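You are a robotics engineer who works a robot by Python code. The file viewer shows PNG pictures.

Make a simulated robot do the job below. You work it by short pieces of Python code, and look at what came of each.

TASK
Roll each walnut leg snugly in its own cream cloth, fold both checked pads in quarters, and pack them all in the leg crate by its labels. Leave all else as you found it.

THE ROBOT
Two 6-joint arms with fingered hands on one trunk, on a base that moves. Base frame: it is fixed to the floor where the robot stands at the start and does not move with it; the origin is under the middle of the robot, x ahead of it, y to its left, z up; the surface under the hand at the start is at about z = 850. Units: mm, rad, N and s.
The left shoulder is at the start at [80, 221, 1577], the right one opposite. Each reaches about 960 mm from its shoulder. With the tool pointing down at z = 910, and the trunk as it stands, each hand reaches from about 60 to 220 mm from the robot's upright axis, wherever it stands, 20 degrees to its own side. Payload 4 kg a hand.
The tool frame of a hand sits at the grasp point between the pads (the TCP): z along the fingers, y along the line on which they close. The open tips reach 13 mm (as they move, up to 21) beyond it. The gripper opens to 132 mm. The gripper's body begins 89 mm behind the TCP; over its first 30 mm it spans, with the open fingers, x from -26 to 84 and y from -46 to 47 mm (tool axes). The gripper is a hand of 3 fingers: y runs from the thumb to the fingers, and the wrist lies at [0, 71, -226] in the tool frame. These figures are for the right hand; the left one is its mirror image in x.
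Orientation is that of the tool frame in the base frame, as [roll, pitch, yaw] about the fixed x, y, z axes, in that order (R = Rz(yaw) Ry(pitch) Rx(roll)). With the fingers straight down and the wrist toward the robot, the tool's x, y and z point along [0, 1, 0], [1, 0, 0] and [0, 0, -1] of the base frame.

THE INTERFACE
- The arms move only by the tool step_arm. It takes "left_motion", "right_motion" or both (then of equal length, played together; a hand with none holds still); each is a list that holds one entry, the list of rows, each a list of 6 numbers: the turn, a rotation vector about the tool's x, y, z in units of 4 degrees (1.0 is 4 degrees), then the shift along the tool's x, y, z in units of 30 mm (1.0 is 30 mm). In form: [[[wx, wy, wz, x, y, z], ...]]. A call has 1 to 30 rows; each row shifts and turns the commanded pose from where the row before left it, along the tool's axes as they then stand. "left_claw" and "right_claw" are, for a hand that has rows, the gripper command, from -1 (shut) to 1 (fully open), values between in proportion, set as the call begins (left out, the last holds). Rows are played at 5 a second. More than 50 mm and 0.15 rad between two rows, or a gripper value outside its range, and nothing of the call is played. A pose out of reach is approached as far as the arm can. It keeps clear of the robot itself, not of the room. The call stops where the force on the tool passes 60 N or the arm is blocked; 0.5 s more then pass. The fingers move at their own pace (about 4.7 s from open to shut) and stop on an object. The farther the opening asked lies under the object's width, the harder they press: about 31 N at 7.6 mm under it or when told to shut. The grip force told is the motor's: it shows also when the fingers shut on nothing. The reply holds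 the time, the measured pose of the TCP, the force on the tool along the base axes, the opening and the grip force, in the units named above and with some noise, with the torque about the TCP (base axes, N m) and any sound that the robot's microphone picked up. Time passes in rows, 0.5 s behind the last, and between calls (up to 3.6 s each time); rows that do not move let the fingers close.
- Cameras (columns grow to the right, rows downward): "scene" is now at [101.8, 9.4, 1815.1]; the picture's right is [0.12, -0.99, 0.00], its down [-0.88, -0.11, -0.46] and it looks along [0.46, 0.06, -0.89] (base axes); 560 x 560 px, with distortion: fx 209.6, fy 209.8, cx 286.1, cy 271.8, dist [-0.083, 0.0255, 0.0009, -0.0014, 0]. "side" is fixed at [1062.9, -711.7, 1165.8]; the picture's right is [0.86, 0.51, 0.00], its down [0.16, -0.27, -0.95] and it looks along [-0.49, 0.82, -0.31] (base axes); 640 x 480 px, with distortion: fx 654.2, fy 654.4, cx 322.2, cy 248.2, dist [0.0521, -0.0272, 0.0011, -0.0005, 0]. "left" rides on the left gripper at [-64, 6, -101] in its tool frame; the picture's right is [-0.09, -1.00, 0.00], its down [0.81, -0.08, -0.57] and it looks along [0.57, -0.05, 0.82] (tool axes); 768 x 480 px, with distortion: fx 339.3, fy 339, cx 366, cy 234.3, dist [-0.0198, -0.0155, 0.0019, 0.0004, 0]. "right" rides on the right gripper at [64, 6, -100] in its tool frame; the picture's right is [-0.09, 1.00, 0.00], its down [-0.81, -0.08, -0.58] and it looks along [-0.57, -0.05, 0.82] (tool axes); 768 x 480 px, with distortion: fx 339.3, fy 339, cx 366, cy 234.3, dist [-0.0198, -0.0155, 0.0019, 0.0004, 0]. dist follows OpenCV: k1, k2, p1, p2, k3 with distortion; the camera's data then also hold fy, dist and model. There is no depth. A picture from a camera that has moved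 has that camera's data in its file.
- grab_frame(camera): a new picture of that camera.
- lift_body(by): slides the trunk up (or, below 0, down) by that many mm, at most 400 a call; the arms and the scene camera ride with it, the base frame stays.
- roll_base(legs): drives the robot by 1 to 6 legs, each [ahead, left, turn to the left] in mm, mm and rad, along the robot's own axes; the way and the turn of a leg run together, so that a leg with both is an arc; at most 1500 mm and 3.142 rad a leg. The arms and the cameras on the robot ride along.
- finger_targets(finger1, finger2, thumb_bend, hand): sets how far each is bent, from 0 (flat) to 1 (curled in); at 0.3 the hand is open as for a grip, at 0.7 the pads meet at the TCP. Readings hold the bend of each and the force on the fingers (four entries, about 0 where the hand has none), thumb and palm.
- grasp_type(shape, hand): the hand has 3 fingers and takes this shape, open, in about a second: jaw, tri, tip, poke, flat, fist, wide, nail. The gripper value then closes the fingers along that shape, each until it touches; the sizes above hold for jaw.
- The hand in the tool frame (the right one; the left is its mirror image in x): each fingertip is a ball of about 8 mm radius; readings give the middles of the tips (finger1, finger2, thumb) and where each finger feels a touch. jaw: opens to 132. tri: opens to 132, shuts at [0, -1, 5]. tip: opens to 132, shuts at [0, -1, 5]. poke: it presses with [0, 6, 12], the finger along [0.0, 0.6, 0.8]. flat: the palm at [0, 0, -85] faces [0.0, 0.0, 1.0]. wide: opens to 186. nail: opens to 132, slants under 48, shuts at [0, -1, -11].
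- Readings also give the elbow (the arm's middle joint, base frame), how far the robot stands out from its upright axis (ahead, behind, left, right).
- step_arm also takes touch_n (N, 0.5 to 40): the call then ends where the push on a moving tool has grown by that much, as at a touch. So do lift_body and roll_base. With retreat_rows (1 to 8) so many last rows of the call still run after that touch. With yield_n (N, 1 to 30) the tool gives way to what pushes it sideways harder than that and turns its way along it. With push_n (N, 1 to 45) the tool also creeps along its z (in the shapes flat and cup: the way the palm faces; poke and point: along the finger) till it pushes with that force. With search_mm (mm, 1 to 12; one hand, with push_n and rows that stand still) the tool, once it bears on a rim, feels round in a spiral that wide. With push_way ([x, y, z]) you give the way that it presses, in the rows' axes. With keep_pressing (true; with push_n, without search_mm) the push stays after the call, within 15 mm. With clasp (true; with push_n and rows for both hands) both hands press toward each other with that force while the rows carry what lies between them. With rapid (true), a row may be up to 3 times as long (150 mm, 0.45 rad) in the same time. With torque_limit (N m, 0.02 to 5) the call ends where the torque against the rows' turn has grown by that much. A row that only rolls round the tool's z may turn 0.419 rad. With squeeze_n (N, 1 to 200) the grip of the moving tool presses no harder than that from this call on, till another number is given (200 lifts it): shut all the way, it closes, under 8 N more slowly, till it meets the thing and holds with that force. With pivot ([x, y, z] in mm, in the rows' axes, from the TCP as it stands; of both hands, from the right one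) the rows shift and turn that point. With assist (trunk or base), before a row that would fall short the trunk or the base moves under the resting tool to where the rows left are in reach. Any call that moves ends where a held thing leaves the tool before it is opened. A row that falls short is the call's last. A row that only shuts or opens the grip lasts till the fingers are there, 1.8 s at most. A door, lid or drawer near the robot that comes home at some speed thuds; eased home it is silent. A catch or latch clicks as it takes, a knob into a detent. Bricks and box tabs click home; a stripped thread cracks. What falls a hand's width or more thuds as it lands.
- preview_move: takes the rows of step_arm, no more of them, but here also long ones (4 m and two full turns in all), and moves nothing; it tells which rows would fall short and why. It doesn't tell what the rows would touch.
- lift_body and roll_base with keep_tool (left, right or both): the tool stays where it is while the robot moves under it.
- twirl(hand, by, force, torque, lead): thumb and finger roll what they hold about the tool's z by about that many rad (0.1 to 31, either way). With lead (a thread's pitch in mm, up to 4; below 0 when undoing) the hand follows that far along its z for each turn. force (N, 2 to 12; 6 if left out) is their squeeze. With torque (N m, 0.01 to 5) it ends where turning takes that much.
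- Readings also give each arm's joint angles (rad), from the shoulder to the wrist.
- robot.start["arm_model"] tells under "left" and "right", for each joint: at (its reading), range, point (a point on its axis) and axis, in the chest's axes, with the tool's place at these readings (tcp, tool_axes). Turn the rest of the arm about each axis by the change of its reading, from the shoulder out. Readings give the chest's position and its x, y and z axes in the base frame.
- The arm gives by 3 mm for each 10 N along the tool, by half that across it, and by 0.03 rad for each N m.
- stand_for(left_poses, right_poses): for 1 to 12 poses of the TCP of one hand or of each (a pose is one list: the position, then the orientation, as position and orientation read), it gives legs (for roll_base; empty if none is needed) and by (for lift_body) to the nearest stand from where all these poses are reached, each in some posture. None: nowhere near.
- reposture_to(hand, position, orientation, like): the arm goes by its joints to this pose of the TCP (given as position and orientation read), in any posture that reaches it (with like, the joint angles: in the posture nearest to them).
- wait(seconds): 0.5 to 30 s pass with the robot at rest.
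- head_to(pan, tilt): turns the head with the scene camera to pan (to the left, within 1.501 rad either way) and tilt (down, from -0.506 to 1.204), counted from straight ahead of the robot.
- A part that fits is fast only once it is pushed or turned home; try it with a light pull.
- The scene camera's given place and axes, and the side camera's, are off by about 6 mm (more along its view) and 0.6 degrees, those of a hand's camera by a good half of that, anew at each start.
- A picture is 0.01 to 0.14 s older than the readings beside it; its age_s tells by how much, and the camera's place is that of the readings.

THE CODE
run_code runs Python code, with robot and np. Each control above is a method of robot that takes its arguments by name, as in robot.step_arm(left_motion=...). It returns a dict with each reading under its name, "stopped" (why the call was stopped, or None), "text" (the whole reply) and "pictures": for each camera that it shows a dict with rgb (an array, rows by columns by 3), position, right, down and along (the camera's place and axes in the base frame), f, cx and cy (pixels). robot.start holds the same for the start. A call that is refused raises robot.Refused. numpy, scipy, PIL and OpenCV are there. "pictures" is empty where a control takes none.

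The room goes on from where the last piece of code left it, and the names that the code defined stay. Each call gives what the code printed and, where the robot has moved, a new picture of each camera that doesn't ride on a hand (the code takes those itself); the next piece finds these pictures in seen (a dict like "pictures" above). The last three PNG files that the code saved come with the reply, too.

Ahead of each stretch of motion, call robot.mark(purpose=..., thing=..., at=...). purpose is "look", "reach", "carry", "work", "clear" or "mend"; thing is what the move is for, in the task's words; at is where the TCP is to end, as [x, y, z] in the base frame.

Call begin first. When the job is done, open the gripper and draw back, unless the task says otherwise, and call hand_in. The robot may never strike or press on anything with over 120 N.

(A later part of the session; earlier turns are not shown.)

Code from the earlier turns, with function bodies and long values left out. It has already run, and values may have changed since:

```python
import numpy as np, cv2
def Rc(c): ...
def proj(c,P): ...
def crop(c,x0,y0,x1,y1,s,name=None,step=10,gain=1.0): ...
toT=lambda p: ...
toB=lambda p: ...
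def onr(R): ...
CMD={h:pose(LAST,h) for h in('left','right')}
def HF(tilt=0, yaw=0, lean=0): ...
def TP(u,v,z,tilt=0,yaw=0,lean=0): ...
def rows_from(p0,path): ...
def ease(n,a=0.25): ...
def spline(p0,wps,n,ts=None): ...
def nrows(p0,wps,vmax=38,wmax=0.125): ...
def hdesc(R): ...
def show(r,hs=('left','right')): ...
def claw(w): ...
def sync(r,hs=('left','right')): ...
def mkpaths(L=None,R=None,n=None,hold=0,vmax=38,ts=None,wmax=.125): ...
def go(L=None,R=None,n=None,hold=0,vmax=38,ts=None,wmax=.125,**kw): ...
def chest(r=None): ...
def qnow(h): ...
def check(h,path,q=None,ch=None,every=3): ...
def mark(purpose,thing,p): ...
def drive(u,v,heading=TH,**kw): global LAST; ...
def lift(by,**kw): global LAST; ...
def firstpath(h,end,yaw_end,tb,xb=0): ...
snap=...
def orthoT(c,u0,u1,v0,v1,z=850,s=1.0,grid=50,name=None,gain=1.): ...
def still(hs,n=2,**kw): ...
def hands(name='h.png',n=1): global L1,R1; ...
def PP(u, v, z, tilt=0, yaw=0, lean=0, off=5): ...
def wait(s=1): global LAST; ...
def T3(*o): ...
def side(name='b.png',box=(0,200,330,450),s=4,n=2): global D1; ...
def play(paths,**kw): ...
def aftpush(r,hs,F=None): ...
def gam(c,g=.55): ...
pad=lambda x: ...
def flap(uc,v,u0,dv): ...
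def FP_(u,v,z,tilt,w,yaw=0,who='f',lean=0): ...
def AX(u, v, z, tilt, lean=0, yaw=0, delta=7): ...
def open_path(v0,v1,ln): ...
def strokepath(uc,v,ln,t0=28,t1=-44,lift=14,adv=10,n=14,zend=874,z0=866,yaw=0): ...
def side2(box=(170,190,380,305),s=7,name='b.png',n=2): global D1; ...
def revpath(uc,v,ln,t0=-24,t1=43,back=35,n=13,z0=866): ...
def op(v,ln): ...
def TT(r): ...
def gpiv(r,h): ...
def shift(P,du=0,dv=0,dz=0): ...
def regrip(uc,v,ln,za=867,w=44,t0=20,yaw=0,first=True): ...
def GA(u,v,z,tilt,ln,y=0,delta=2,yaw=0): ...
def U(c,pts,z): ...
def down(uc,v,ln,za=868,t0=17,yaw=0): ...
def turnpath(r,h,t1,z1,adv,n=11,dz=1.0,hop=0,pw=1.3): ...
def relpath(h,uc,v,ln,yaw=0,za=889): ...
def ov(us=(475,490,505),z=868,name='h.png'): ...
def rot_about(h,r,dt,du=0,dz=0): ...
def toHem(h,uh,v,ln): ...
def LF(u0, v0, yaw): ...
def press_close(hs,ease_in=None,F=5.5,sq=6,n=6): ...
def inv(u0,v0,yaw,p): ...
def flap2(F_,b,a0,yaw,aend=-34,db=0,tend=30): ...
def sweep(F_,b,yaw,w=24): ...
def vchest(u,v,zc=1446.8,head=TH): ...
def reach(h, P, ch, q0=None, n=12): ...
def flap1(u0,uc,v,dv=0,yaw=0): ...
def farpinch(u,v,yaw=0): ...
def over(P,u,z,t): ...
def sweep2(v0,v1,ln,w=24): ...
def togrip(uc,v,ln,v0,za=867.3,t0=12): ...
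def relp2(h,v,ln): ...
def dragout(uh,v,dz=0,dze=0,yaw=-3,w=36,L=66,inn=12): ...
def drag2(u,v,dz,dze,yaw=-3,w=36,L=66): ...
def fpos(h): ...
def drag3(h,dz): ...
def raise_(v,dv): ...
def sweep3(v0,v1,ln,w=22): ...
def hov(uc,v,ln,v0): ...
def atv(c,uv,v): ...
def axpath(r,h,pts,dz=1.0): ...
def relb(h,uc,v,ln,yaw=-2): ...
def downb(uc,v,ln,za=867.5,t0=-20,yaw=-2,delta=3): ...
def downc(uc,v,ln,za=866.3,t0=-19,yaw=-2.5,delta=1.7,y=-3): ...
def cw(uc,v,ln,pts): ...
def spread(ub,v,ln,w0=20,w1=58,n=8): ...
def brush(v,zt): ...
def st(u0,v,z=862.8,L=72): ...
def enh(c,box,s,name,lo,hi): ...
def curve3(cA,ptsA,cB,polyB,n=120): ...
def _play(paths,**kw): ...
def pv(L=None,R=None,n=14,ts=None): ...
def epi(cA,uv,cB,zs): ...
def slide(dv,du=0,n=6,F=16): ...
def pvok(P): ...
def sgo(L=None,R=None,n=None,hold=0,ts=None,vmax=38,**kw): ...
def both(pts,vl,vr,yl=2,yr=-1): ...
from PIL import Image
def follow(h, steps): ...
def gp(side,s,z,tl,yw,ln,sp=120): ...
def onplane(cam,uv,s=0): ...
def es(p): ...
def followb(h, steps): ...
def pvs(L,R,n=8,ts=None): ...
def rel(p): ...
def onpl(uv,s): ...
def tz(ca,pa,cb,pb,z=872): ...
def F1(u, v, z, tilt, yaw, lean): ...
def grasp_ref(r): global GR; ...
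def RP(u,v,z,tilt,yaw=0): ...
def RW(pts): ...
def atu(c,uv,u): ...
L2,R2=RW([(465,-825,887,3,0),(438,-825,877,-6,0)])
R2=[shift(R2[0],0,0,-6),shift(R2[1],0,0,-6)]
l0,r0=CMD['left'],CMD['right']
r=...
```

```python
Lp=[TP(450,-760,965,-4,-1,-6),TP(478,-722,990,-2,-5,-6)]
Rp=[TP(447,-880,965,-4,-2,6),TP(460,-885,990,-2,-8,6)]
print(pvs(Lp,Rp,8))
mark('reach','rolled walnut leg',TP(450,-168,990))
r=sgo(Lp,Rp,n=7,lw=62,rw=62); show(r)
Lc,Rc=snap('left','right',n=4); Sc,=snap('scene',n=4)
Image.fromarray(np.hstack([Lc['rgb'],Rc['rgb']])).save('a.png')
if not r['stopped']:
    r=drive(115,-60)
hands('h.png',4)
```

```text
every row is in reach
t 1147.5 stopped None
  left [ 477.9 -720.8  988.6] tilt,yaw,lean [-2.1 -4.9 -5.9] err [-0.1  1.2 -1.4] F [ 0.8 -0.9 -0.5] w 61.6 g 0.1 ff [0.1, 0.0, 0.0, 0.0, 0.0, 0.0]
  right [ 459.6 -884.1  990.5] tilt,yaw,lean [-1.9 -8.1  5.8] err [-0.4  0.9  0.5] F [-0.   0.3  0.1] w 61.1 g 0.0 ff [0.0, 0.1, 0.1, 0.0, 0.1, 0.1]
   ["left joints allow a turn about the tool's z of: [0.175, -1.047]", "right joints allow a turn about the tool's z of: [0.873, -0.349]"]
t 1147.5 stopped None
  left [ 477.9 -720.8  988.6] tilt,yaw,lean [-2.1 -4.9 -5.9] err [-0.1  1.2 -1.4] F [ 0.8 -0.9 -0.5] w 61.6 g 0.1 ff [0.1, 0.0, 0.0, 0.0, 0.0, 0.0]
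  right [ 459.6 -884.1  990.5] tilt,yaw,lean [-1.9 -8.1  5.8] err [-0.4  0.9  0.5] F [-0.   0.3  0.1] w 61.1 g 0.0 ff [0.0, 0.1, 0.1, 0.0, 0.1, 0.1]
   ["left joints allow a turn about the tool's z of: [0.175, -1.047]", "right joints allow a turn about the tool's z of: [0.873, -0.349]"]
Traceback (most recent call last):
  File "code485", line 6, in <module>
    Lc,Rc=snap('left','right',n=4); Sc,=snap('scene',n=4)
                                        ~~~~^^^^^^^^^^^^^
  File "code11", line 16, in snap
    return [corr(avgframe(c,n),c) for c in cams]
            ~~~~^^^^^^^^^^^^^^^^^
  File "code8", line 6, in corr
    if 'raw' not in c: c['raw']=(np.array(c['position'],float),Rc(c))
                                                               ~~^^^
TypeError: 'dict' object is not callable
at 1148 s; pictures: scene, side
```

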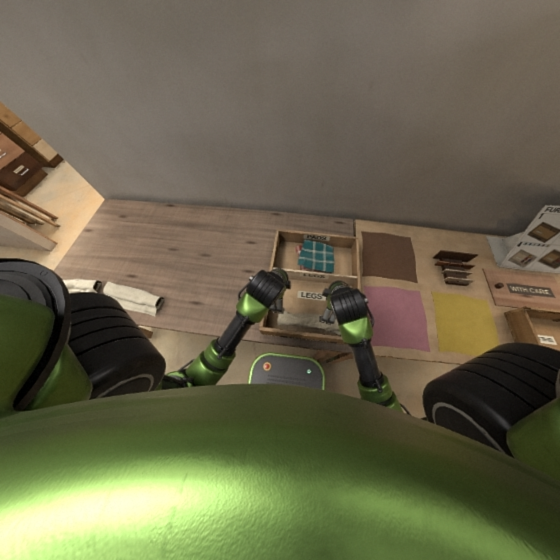

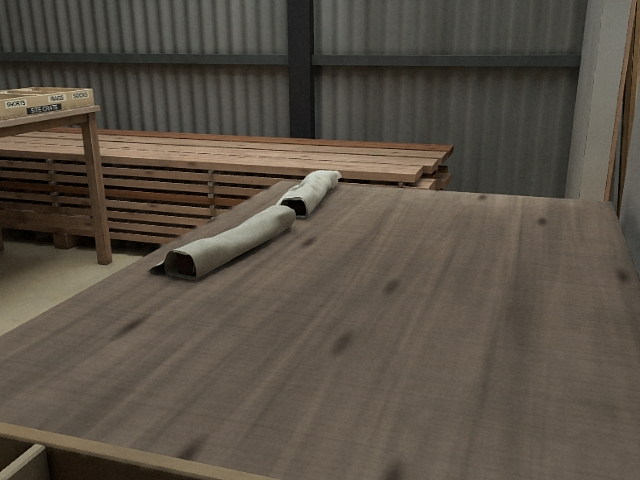

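```python
camL,camR=Lc,Rc
def Rc(c): return np.array([c['right'],c['down'],c['along']],float)
a=orthoT(camL,370,540,-1010,-670,z=884,s=3,grid=20,gain=1.7); b=orthoT(camR,370,540,-1010,-670,z=884,s=3,grid=20,gain=1.7)
Image.fromarray(np.vstack([a,b])).save('b.png')
Image.fromarray(np.hstack([gam(camL,0.7)['rgb'],gam(camR,0.7)['rgb']])).save('a.png')
```

```text
at 1148 s; pictures: b.png, a.png
```

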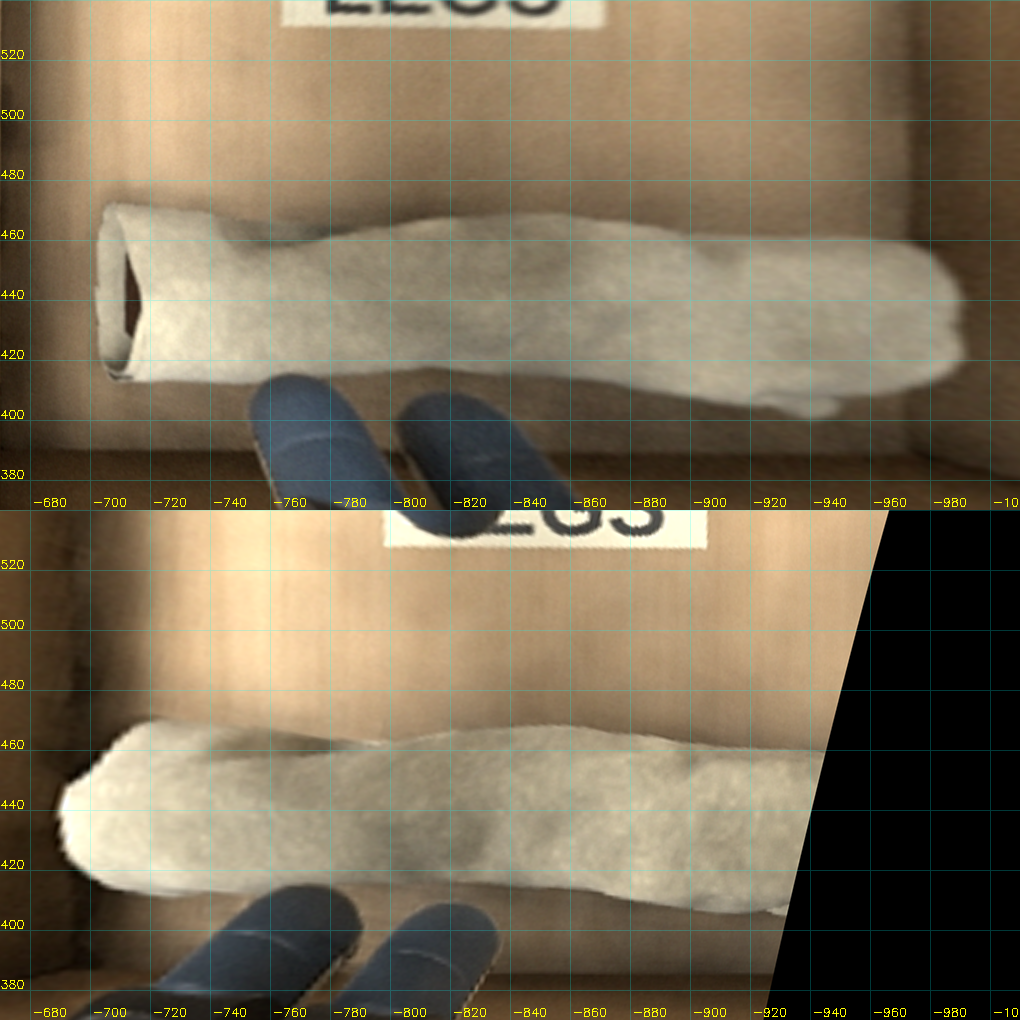

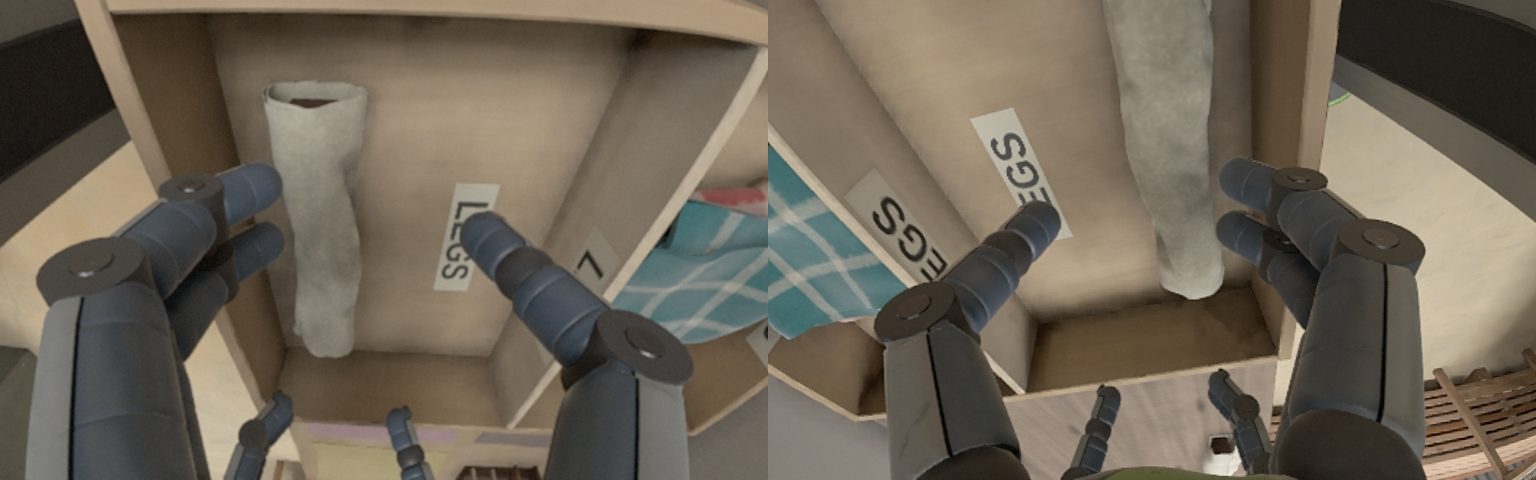

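```python
mark('reach','rolled walnut leg',TP(450,-168,990))
r=drive(115,-60)
L1,R1=snap('left','right',n=6); S1,SD=snap('scene','side',n=4)
Image.fromarray(np.hstack([L1['rgb'],R1['rgb']])).save('h.png')
a=orthoT(L1,370,540,-240,100,z=872,s=3,grid=20,gain=1.5); b=orthoT(R1,370,540,-240,100,z=872,s=3,grid=20,gain=1.5)
Image.fromarray(np.vstack([a,b])).save('a.png')
```

```text
base [114.73 -65.6 ] 0.22
t 1151.7 stopped None
  left [471.2 -13.4 989.4] tilt,yaw,lean [-2.  -5.  -5.8] err [0. 0. 0.] F [ 0.5 -0.7  0.4] w 61.6 g 0.1 ff [0.0, 0.0, 0.0, 0.1, 0.0, 0.1]
  right [ 451.5 -176.3  990. ] tilt,yaw,lean [-2.  -8.3  5.8] err [0. 0. 0.] F [ 0.7 -0.3  0.4] w 61.1 g 0.0 ff [0.0, 0.0, 0.0, 0.0, 0.0, 0.1]
at 1152 s; pictures: scene, side, h.png, a.png
```

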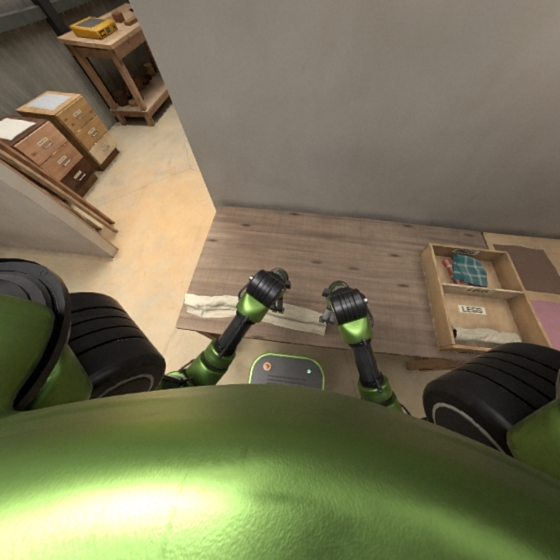

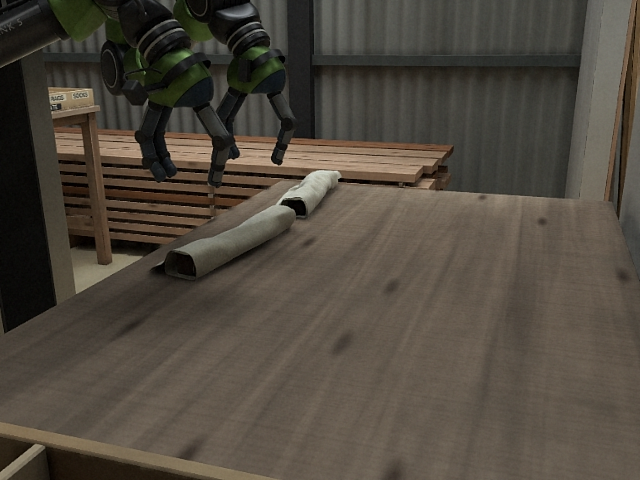

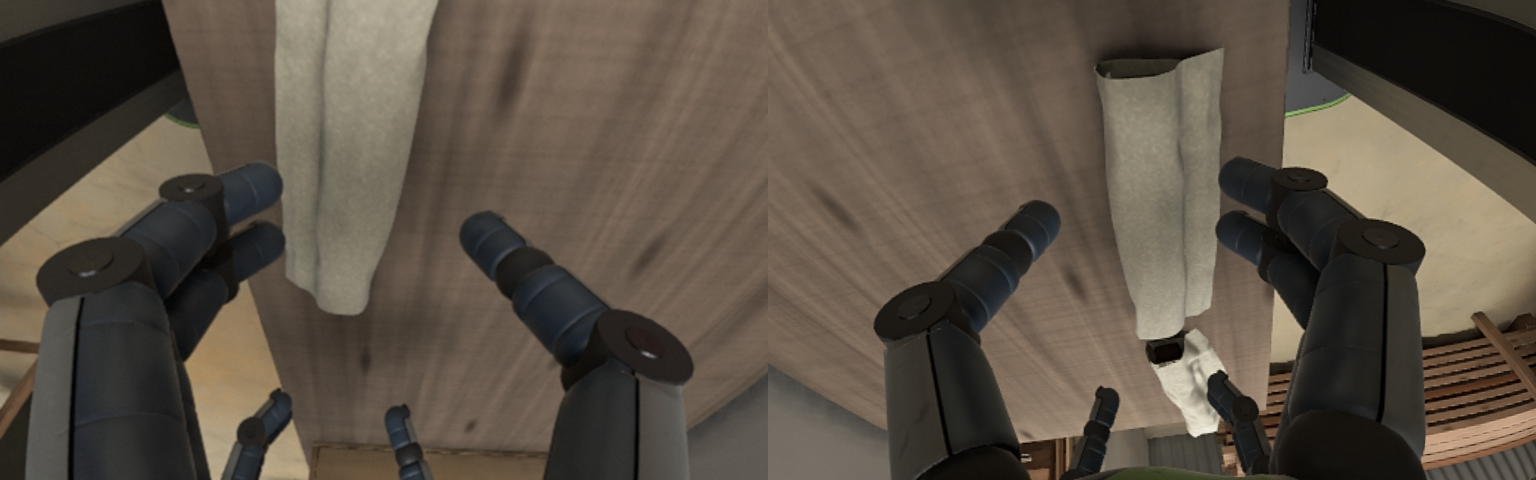

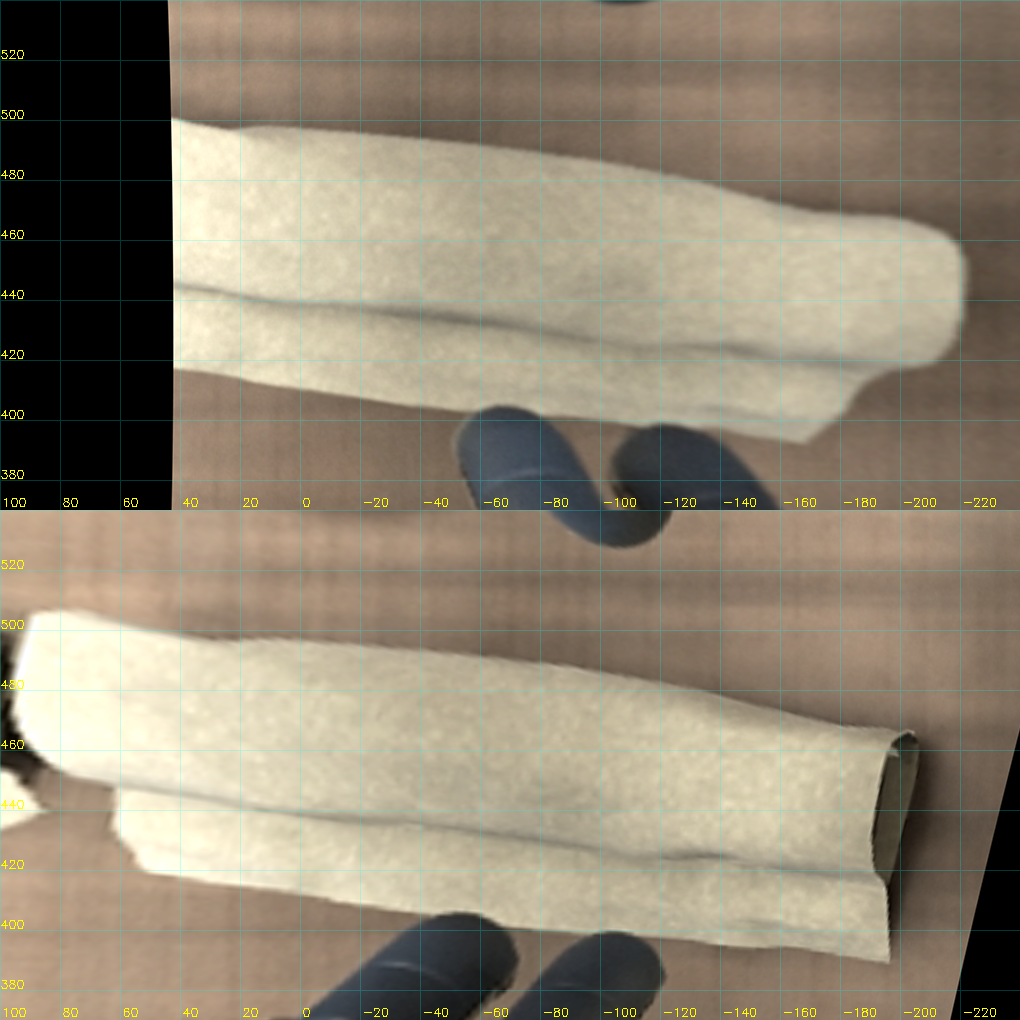

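```python
a=crop(gam(SD,0.55),140,230,220,290,10,None,10); b=crop(S1,390,340,470,400,10,None,10,1.3)
Image.fromarray(np.hstack([a,b])).save('a.png')
print(U(SD,[(177,272),(193,275)],854)); print(U(SD,[(176,253),(192,256)],885))
for z in (0,60): print(U(S1,[(404,360),(408,370),(435,371)],z))
print(U(S1,[(287,353),(325,385),(248,384),(320,362)],330), U(S1,[(287,353),(325,385),(248,384),(320,362)],250))
```

```text
[[429.4, -188.2, 854.0], [456.1, -192.5, 854.0]]
[[436.1, -197.7, 885.0], [462.7, -202.8, 885.0]]
[[423.8, -960.2, 0.0], [353.5, -983.4, 0.0], [364.4, -1197.5, 0.0]]
[[416.4, -928.4, 60.0], [348.6, -950.9, 60.0], [359.1, -1157.4, 60.0]]
[[352.2, -51.3, 330.0], [196.9, -294.3, 330.0], [151.2, 156.7, 330.0], [321.8, -258.1, 330.0]] [[360.2, -50.8, 250.0], [195.9, -308.0, 250.0], [147.5, 169.3, 250.0], [328.1, -269.6, 250.0]]
at 1152 s; pictures: a.png
```

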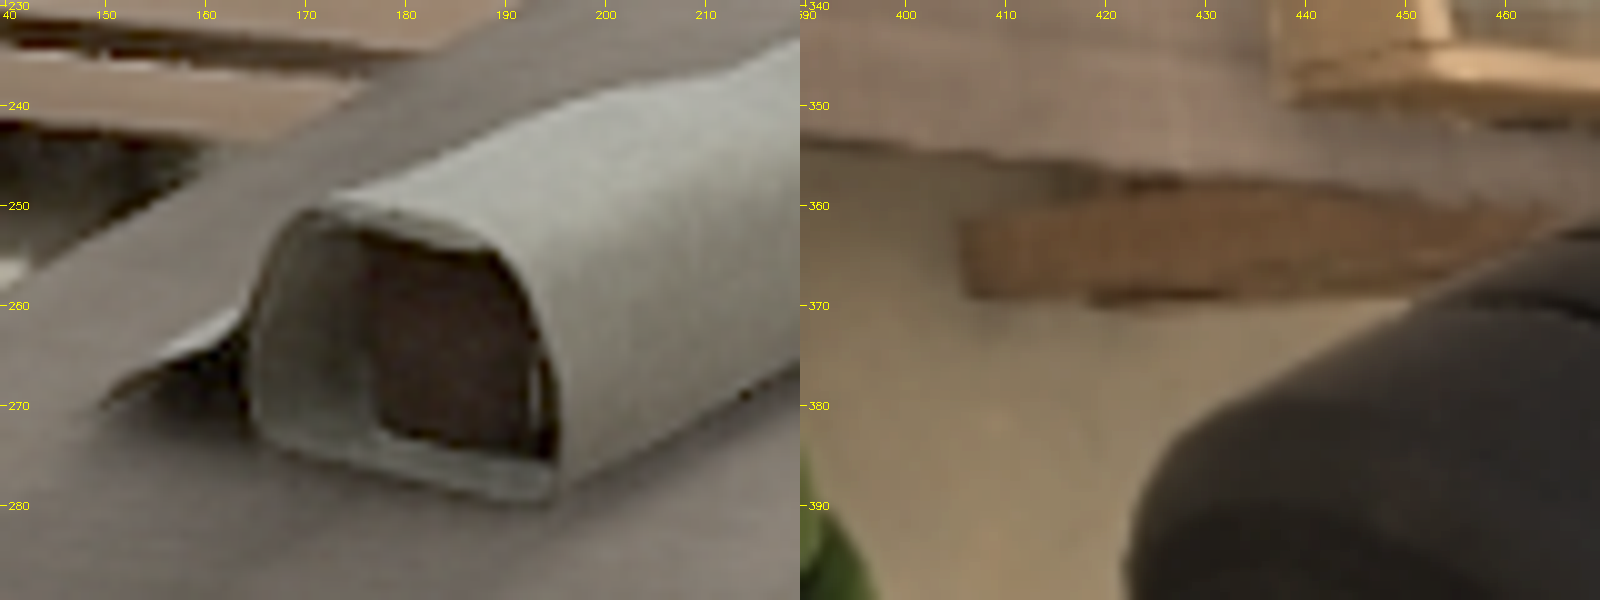

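```python
gl=GA(470,2,866.2,-2,-6,delta=0,yaw=-7.5); gr=GA(456,-107,867.3,-2,6,delta=0,yaw=-7.5)
print(pvs([shift(gl,0,0,70),shift(gl,0,0,32),gl],[shift(gr,0,-14,70),shift(gr,0,0,32),gr],12))
mark('reach','rolled walnut leg',gr)
r=sgo([shift(gl,0,-2,70),shift(gl,0,0,30)],[shift(gr,-1,-14,70),shift(gr,0,0,30)],n=8,lw=68,rw=68); show(r); TT(r)
hands('h.png',4)
a=orthoT(L1,390,540,-220,100,z=872,s=3,grid=20,gain=1.5); b=orthoT(R1,390,540,-220,100,z=872,s=3,grid=20,gain=1.5)
Image.fromarray(np.vstack([a,b])).save('a.png')
```

```text
every row is in reach
t 1153.9 stopped None
  left [470.3   3.9 901. ] tilt,yaw,lean [-2.3 -7.4 -6.2] err [ 0.1  1.4 -0.2] F [ 0.5 -0.2  0.5] w 66.8 g 0.1 ff [0.0, 0.1, 0.1, 0.0, 0.1, 0.0]
  right [ 456.1 -105.8  902.4] tilt,yaw,lean [-1.8 -7.3  5.9] err [-0.   1.8  0.1] F [ 0.6 -0.6  1.6] w 67.6 g 0.1 ff [0.0, 0.1, 0.0, 0.0, 0.0, 0.0]
   ["left joints allow a turn about the tool's z of: [0.175, -1.396]", "right joints allow a turn about the tool's z of: [1.047, -0.524]"]
t 1153.9 stopped None
  left [470.3   3.9 901. ] tilt,yaw,lean [-2.3 -7.4 -6.2] err [ 0.1  1.4 -0.2] F [ 0.5 -0.2  0.5] w 66.8 g 0.1 ff [0.0, 0.1, 0.1, 0.0, 0.1, 0.0]
  right [ 456.1 -105.8  902.4] tilt,yaw,lean [-1.8 -7.3  5.9] err [-0.   1.8  0.1] F [ 0.6 -0.6  1.6] w 67.6 g 0.1 ff [0.0, 0.1, 0.0, 0.0, 0.0, 0.0]
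   ["left joints allow a turn about the tool's z of: [0.175, -1.396]", "right joints allow a turn about the tool's z of: [1.047, -0.524]"]
   tips left [[431.2, 21.4, 896.1], [427.4, -3.0, 898.7], [512.8, -2.5, 895.1]] gap 84.4
   tips right [[413.6, -111.8, 897.6], [416.0, -88.5, 900.5], [498.7, -109.5, 897.2]] gap 84.5
at 1154 s; pictures: scene, side, h.png, a.png
```

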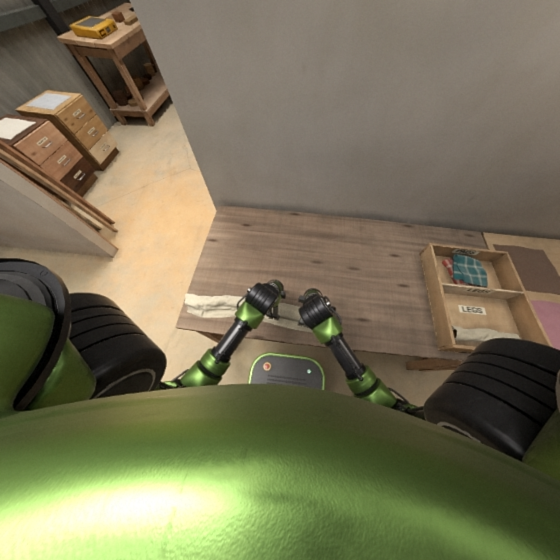

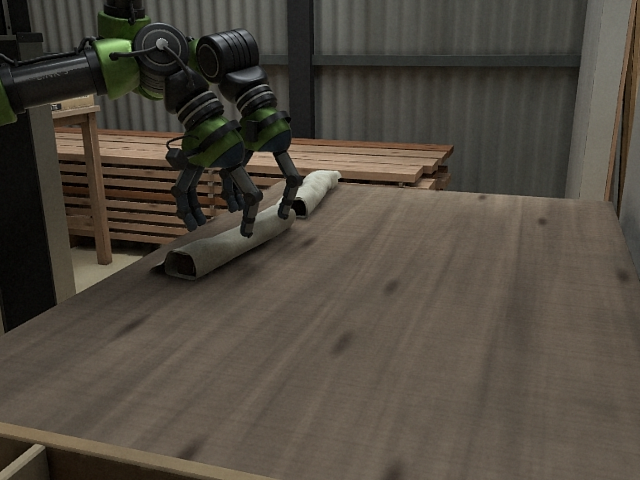

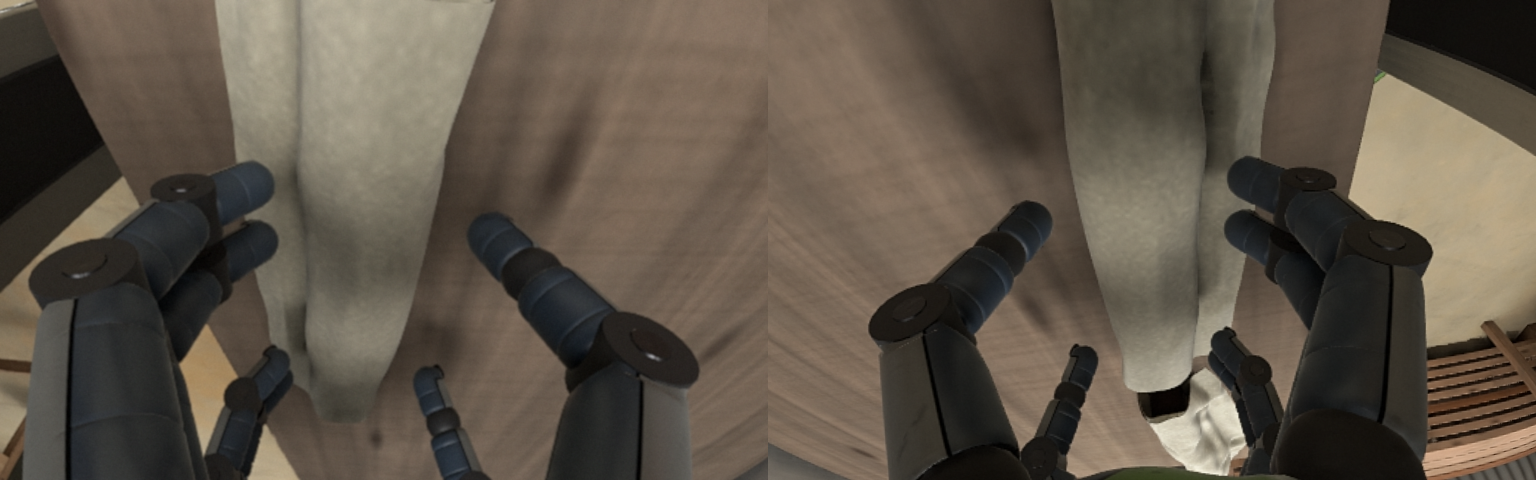

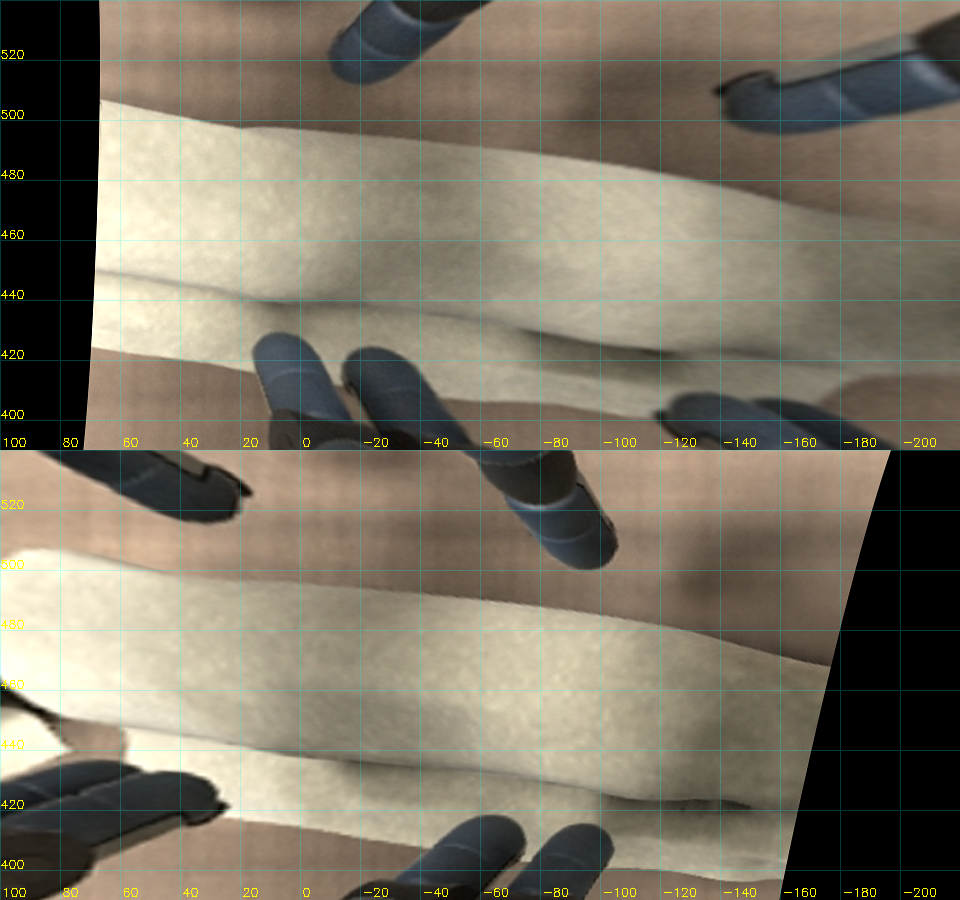

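```python
gl=shift(gl,0,-3,0); gr=shift(gr,0,-2.5,0)
r=sgo(gl,gr,n=6,touch_n=8); show(r)
if not r['stopped']:
    r=still(('left','right'),10,lw=0,rw=0,squeeze_n=12); show(r); TT(r)
hands('h.png',3)
SD,=snap('side',n=3); crop(gam(SD,0.6),130,160,330,300,5,'c.png',20);
```

```text
t 1155.8 stopped None
  left [469.8   0.9 871.4] tilt,yaw,lean [-2.3 -7.4 -6.2] err [-0.4  1.4  0.2] F [ 0.4 -0.5 -0.3] w 66.8 g 0.0 ff [0.0, 0.1, 0.0, 0.0, 0.1, 0.0]
  right [ 456.4 -107.8  872.5] tilt,yaw,lean [-1.9 -7.4  5.9] err [0.3 2.2 0.2] F [ 0.4 -0.5  0.8] w 67.6 g 0.2 ff [0.0, 0.0, 0.1, 0.0, 0.1, 0.1]
   ["left joints allow a turn about the tool's z of: [0.175, -1.571]", "right joints allow a turn about the tool's z of: [1.222, -0.524]"]
t 1155.8 stopped None
  left [469.8   0.9 871.4] tilt,yaw,lean [-2.3 -7.4 -6.2] err [-0.4  1.4  0.2] F [ 0.4 -0.5 -0.3] w 66.8 g 0.0 ff [0.0, 0.1, 0.0, 0.0, 0.1, 0.0]
  right [ 456.4 -107.8  872.5] tilt,yaw,lean [-1.9 -7.4  5.9] err [0.3 2.2 0.2] F [ 0.4 -0.5  0.8] w 67.6 g 0.2 ff [0.0, 0.0, 0.1, 0.0, 0.1, 0.1]
   ["left joints allow a turn about the tool's z of: [0.175, -1.571]", "right joints allow a turn about the tool's z of: [1.222, -0.524]"]
t 1160.3 stopped None
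  left [469.7   0.8 871.5] tilt,yaw,lean [-2.2 -7.5 -6.2] err [-0.5  1.3  0.3] F [-1.  -0.3  0.1] w 26.8 g 12.3 ff [0.2, 0.3, 0.0, 0.1, 0.6, 0.0]
  right [ 456.6 -108.   872.9] tilt,yaw,lean [-1.8 -7.5  5.9] err [0.5 2.1 0.6] F [ 1.6 -0.6  2.3] w 27.3 g 11.9 ff [0.2, 0.2, 0.0, 0.0, 0.3, 0.0]
   ['left_mean force: [-0.33, -0.24, -0.14]', 'left_touch: [-, -, [0.5, -17.4, 4.1]]', 'right_mean force: [0.95, -0.56, 1.61]', "left joints allow a turn about the tool's z of: [0.175, -1.571]", "right joints allow a turn about the tool's z of: [1.222, -0.524]"]
t 1160.3 stopped None
  left [469.7   0.8 871.5] tilt,yaw,lean [-2.2 -7.5 -6.2] err [-0.5  1.3  0.3] F [-1.  -0.3  0.1] w 26.8 g 12.3 ff [0.2, 0.3, 0.0, 0.1, 0.6, 0.0]
  right [ 456.6 -108.   872.9] tilt,yaw,lean [-1.8 -7.5  5.9] err [0.5 2.1 0.6] F [ 1.6 -0.6  2.3] w 27.3 g 11.9 ff [0.2, 0.2, 0.0, 0.0, 0.3, 0.0]
   ['left_mean force: [-0.33, -0.24, -0.14]', 'left_touch: [-, -, [0.5, -17.4, 4.1]]', 'right_mean force: [0.95, -0.56, 1.61]', "left joints allow a turn about the tool's z of: [0.175, -1.571]", "right joints allow a turn about the tool's z of: [1.222, -0.524]"]
   tips left [[452.1, 14.0, 864.6], [448.9, -8.5, 868.5], [495.3, -3.3, 866.6]] gap 45.2
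   tips right [[431.1, -116.4, 866.3], [435.5, -92.8, 868.8], [480.6, -110.4, 868.6]] gap 47.5
at 1160 s; pictures: scene, side, h.png, c.png
```

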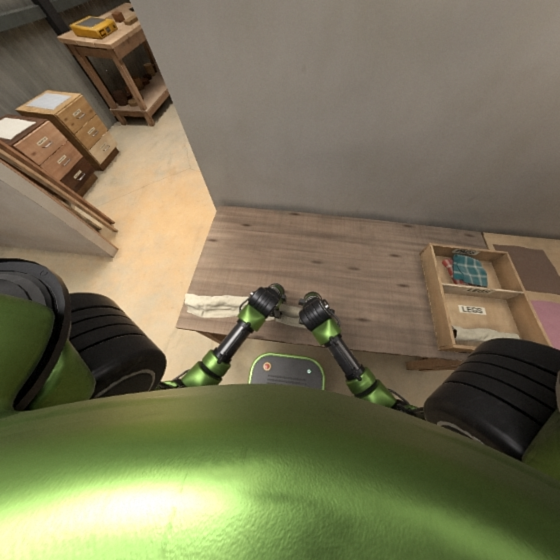

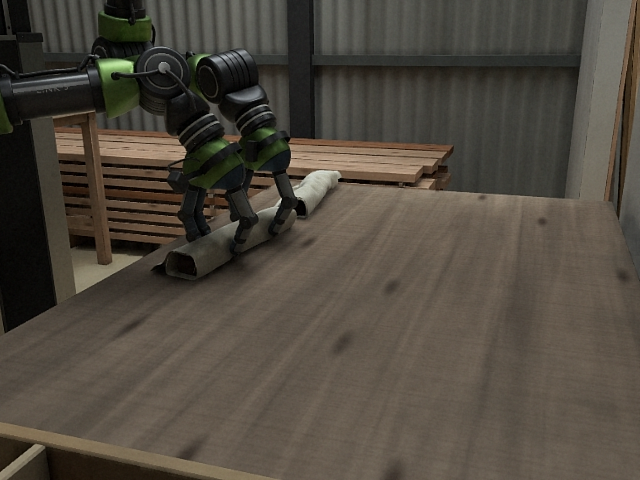

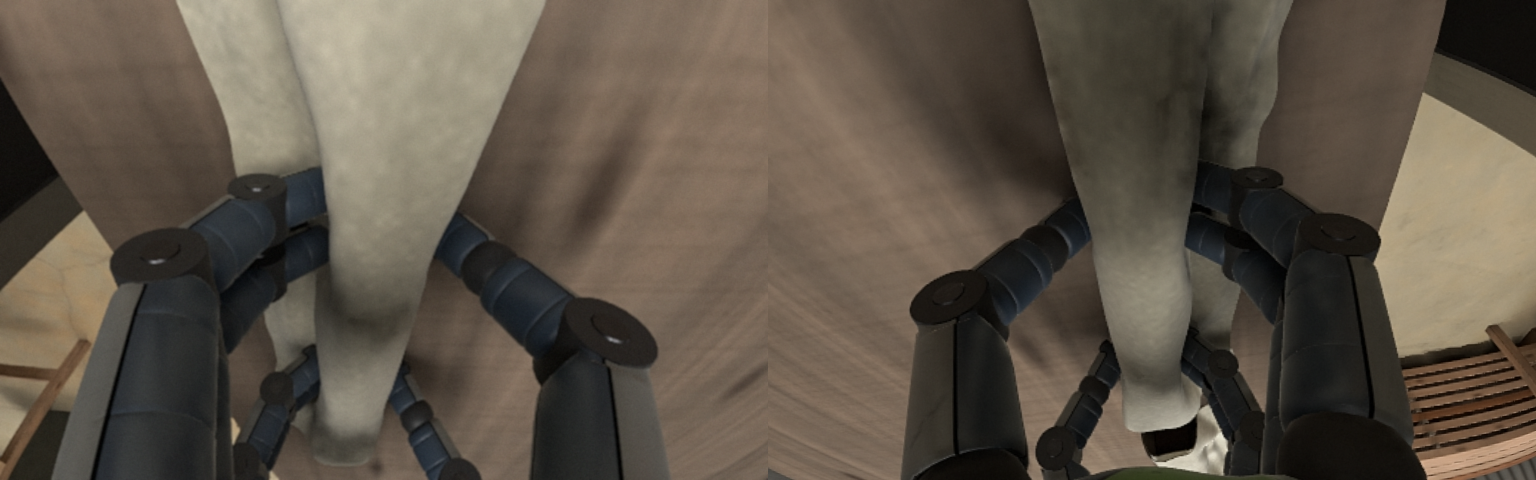

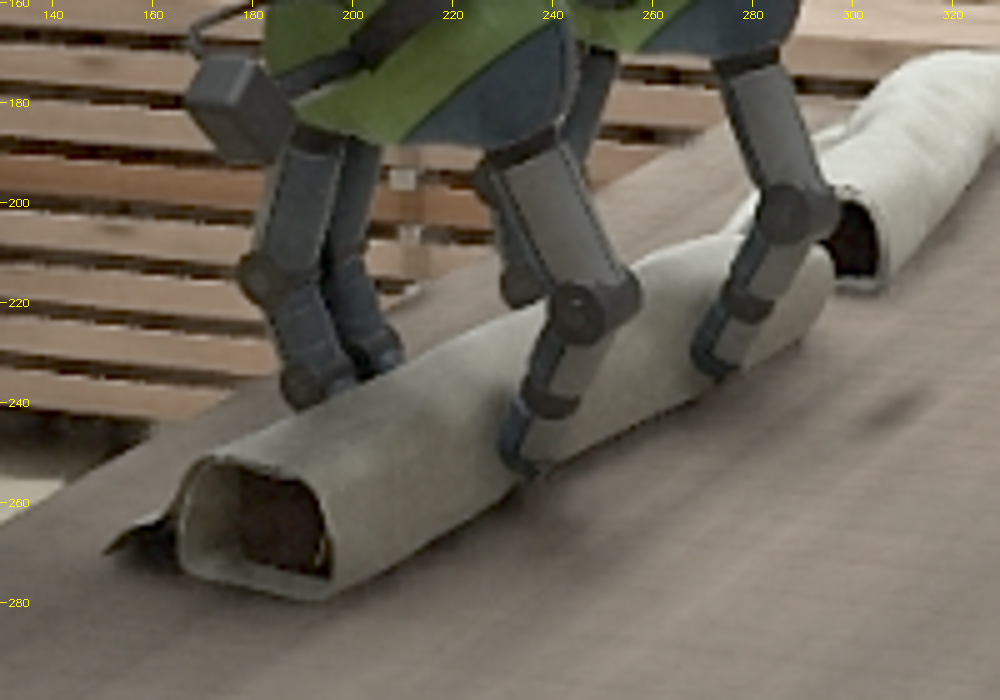

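```python
grasp_ref(r)
Lp,Rp=RW([(467,-56,895,-2,-6.5),(480,-66,935,0,-4)])
mark('carry','rolled walnut leg',RP(497,-825,878,-5)[1])
r=sgo(Lp,Rp,n=7); show(r); TT(r)
hands('h.png',3)
SD,=snap('side',n=3); crop(gam(SD,0.6),130,130,330,290,5,'c.png',20);
```

```text
grasp centre [464.9 -53.9 867.3] yaw -8.5
t 1162.2 stopped None
  left [481.1 -11.2 938.4] tilt,yaw,lean [-0.2 -3.3 -6. ] err [ 0.1  1.2 -0.3] F [-0.9 -1.1 -0.7] w 26.5 g 11.8 ff [0.0, 0.1, 0.0, 0.0, 0.9, 0.1]
  right [ 475.8 -120.8  939.8] tilt,yaw,lean [ 0.2 -3.   6.1] err [ 0.4  1.8 -0.1] F [0.6 0.6 0. ] w 27.3 g 12.1 ff [0.0, 0.1, 0.0, 0.0, 0.1, 0.0]
   ['left_touch: [-, -, [0.5, -18.0, 4.9]]', "left joints allow a turn about the tool's z of: [0.349, -1.222]", "right joints allow a turn about the tool's z of: [1.047, -0.349]"]
t 1162.2 stopped None
  left [481.1 -11.2 938.4] tilt,yaw,lean [-0.2 -3.3 -6. ] err [ 0.1  1.2 -0.3] F [-0.9 -1.1 -0.7] w 26.5 g 11.8 ff [0.0, 0.1, 0.0, 0.0, 0.9, 0.1]
  right [ 475.8 -120.8  939.8] tilt,yaw,lean [ 0.2 -3.   6.1] err [ 0.4  1.8 -0.1] F [0.6 0.6 0. ] w 27.3 g 12.1 ff [0.0, 0.1, 0.0, 0.0, 0.1, 0.0]
   ['left_touch: [-, -, [0.5, -18.0, 4.9]]', "left joints allow a turn about the tool's z of: [0.349, -1.222]", "right joints allow a turn about the tool's z of: [1.047, -0.349]"]
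   tips left [[462.8, 0.6, 930.9], [461.3, -22.1, 934.7], [507.1, -13.3, 934.4]] gap 45.2
   tips right [[451.2, -131.1, 932.3], [453.8, -107.2, 934.9], [499.1, -121.8, 936.4]] gap 46.7
at 1163 s; pictures: scene, side, h.png, c.png
```

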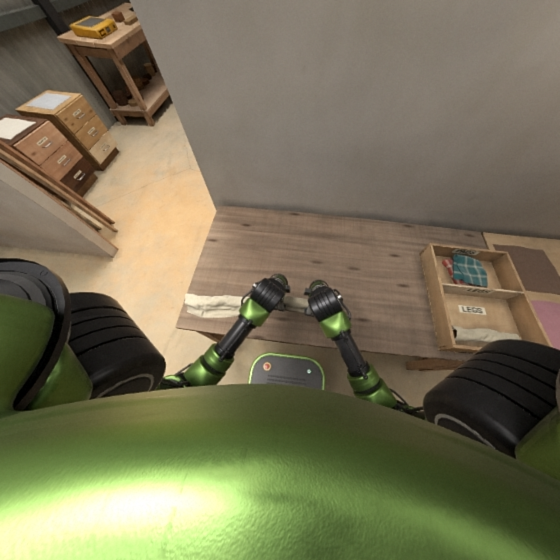

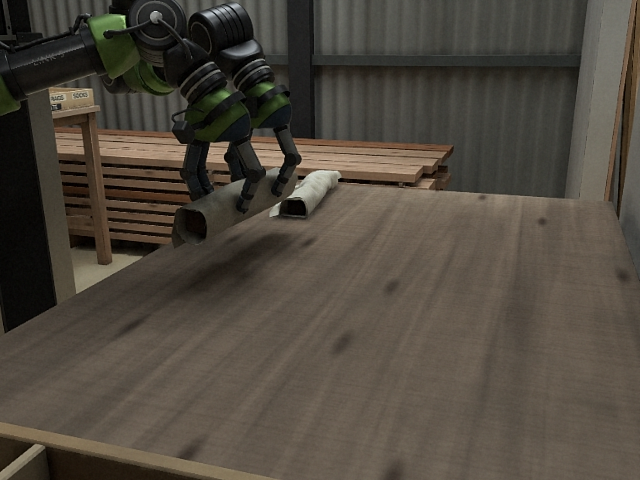

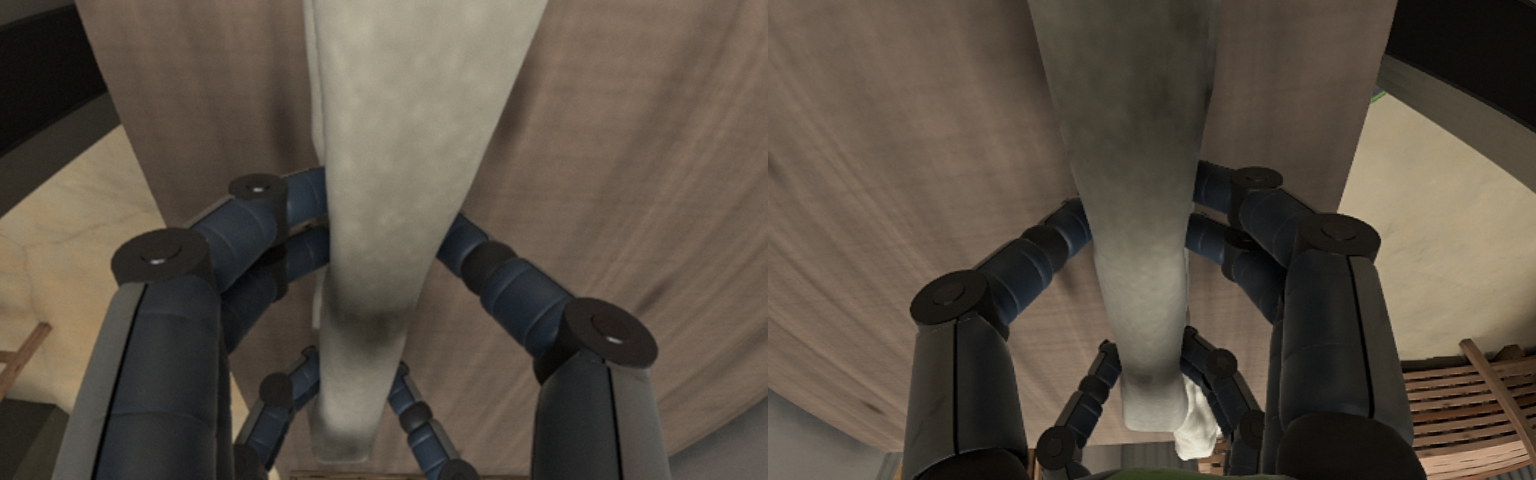

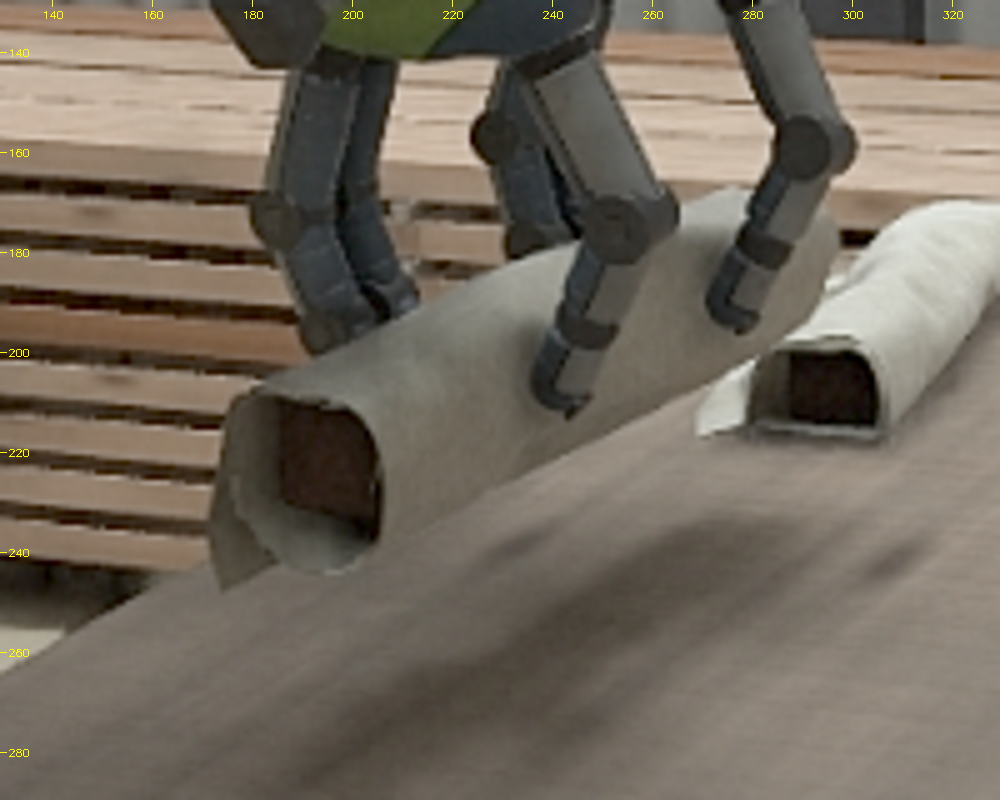

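```python
print([atv(SD,p_,-201) for p_ in [(186,210),(202,213),(204,237),(186,229),(174,247),(195,244)]])
print(proj(SD,[toB([499.1,-121.8,936.4]),toB([507.1,-13.3,934.4])]))
SD2,=snap('side',n=6); crop(gam(SD2,0.5),165,195,215,255,14,'c.png',5);
```

```text
[array([ 458. , -201. ,  946.5]), array([ 480.7, -201. ,  944.2]), array([ 481.1, -201. ,  912.1]), array([ 455.8, -201. ,  920.8]), array([ 435.9, -201. ,  894.4]), array([ 467.3, -201. ,  901.4])]
[[241.57 205.04]
 [276.17 189.64]]
at 1163 s; pictures: c.png
```

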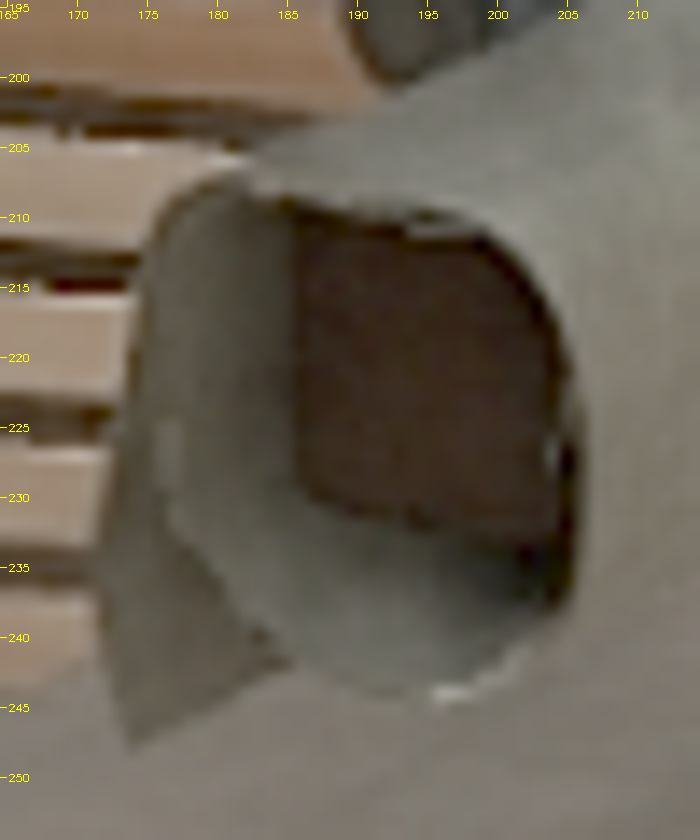

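```python
Lp,Rp=RW([(505,-88,975,1,-2),(548,-116,1000,3,0)])
r=sgo(Lp,Rp,n=7); show(r); TT(r)
if not r['stopped']:
    r=drive(86,-772); TT(r)
hands('h.png',3)
```

```text
t 1165.2 stopped None
  left [ 544.6  -61.5 1003.1] tilt,yaw,lean [ 2.7  0.2 -6. ] err [-0.5  0.9 -0.5] F [-1.  -2.1 -0.6] w 26.5 g 11.8 ff [0.1, 0.1, 0.1, 0.0, 0.8, 0.1]
  right [ 547.3 -171.4 1004.5] tilt,yaw,lean [3.1 1.2 6.1] err [ 0.2  1.5 -0.4] F [ 0.2  2.1 -0.4] w 27.3 g 12.1 ff [0.0, 0.2, 0.0, 0.0, 0.2, 0.1]
   ['left_touch: [-, -, [0.3, -17.4, 4.4]]', "left joints allow a turn about the tool's z of: [0.349, -1.047]", "right joints allow a turn about the tool's z of: [1.222, 0.0]"]
t 1165.2 stopped None
  left [ 544.6  -61.5 1003.1] tilt,yaw,lean [ 2.7  0.2 -6. ] err [-0.5  0.9 -0.5] F [-1.  -2.1 -0.6] w 26.5 g 11.8 ff [0.1, 0.1, 0.1, 0.0, 0.8, 0.1]
  right [ 547.3 -171.4 1004.5] tilt,yaw,lean [3.1 1.2 6.1] err [ 0.2  1.5 -0.4] F [ 0.2  2.1 -0.4] w 27.3 g 12.1 ff [0.0, 0.2, 0.0, 0.0, 0.2, 0.1]
   ['left_touch: [-, -, [0.3, -17.4, 4.4]]', "left joints allow a turn about the tool's z of: [0.349, -1.047]", "right joints allow a turn about the tool's z of: [1.222, 0.0]"]
   tips left [[525.9, -51.0, 994.6], [525.7, -73.7, 998.4], [570.8, -61.8, 1000.5]] gap 45.2
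   tips right [[523.9, -183.3, 995.8], [524.7, -159.4, 998.5], [570.7, -170.7, 1002.3]] gap 46.7
base [  87.01 -768.88] 0.226
t 1170.7 stopped stopped in leg 1: the held thing left the tool; the commanded pose is now the measured one
  left [ 514.8 -767.9 1003.5] tilt,yaw,lean [ 2.9  0.3 -6. ] err [0. 0. 0.] F [-0.1 -0.3 -1.2] w 24.7 g 11.5 ff [0.2, 0.3, 0.0, 0.1, 0.2, 0.0]
  right [ 517.  -877.8 1005. ] tilt,yaw,lean [3.1 1.4 6.1] err [0. 0. 0.] F [ 0.3 -0.8  0.8] w 0.0 g 12.1 ff [0.0, 0.1, 0.1, 0.0, 0.0, 0.0]
   tips left [[496.1, -757.4, 995.0], [500.9, -780.0, 998.9], [540.2, -768.1, 1000.9]] gap 41.8
   tips right [[513.0, -889.4, 999.5], [514.2, -865.8, 1001.7], [520.4, -877.8, 1002.8]] gap 6.9
at 1171 s; pictures: scene, side, h.png
```

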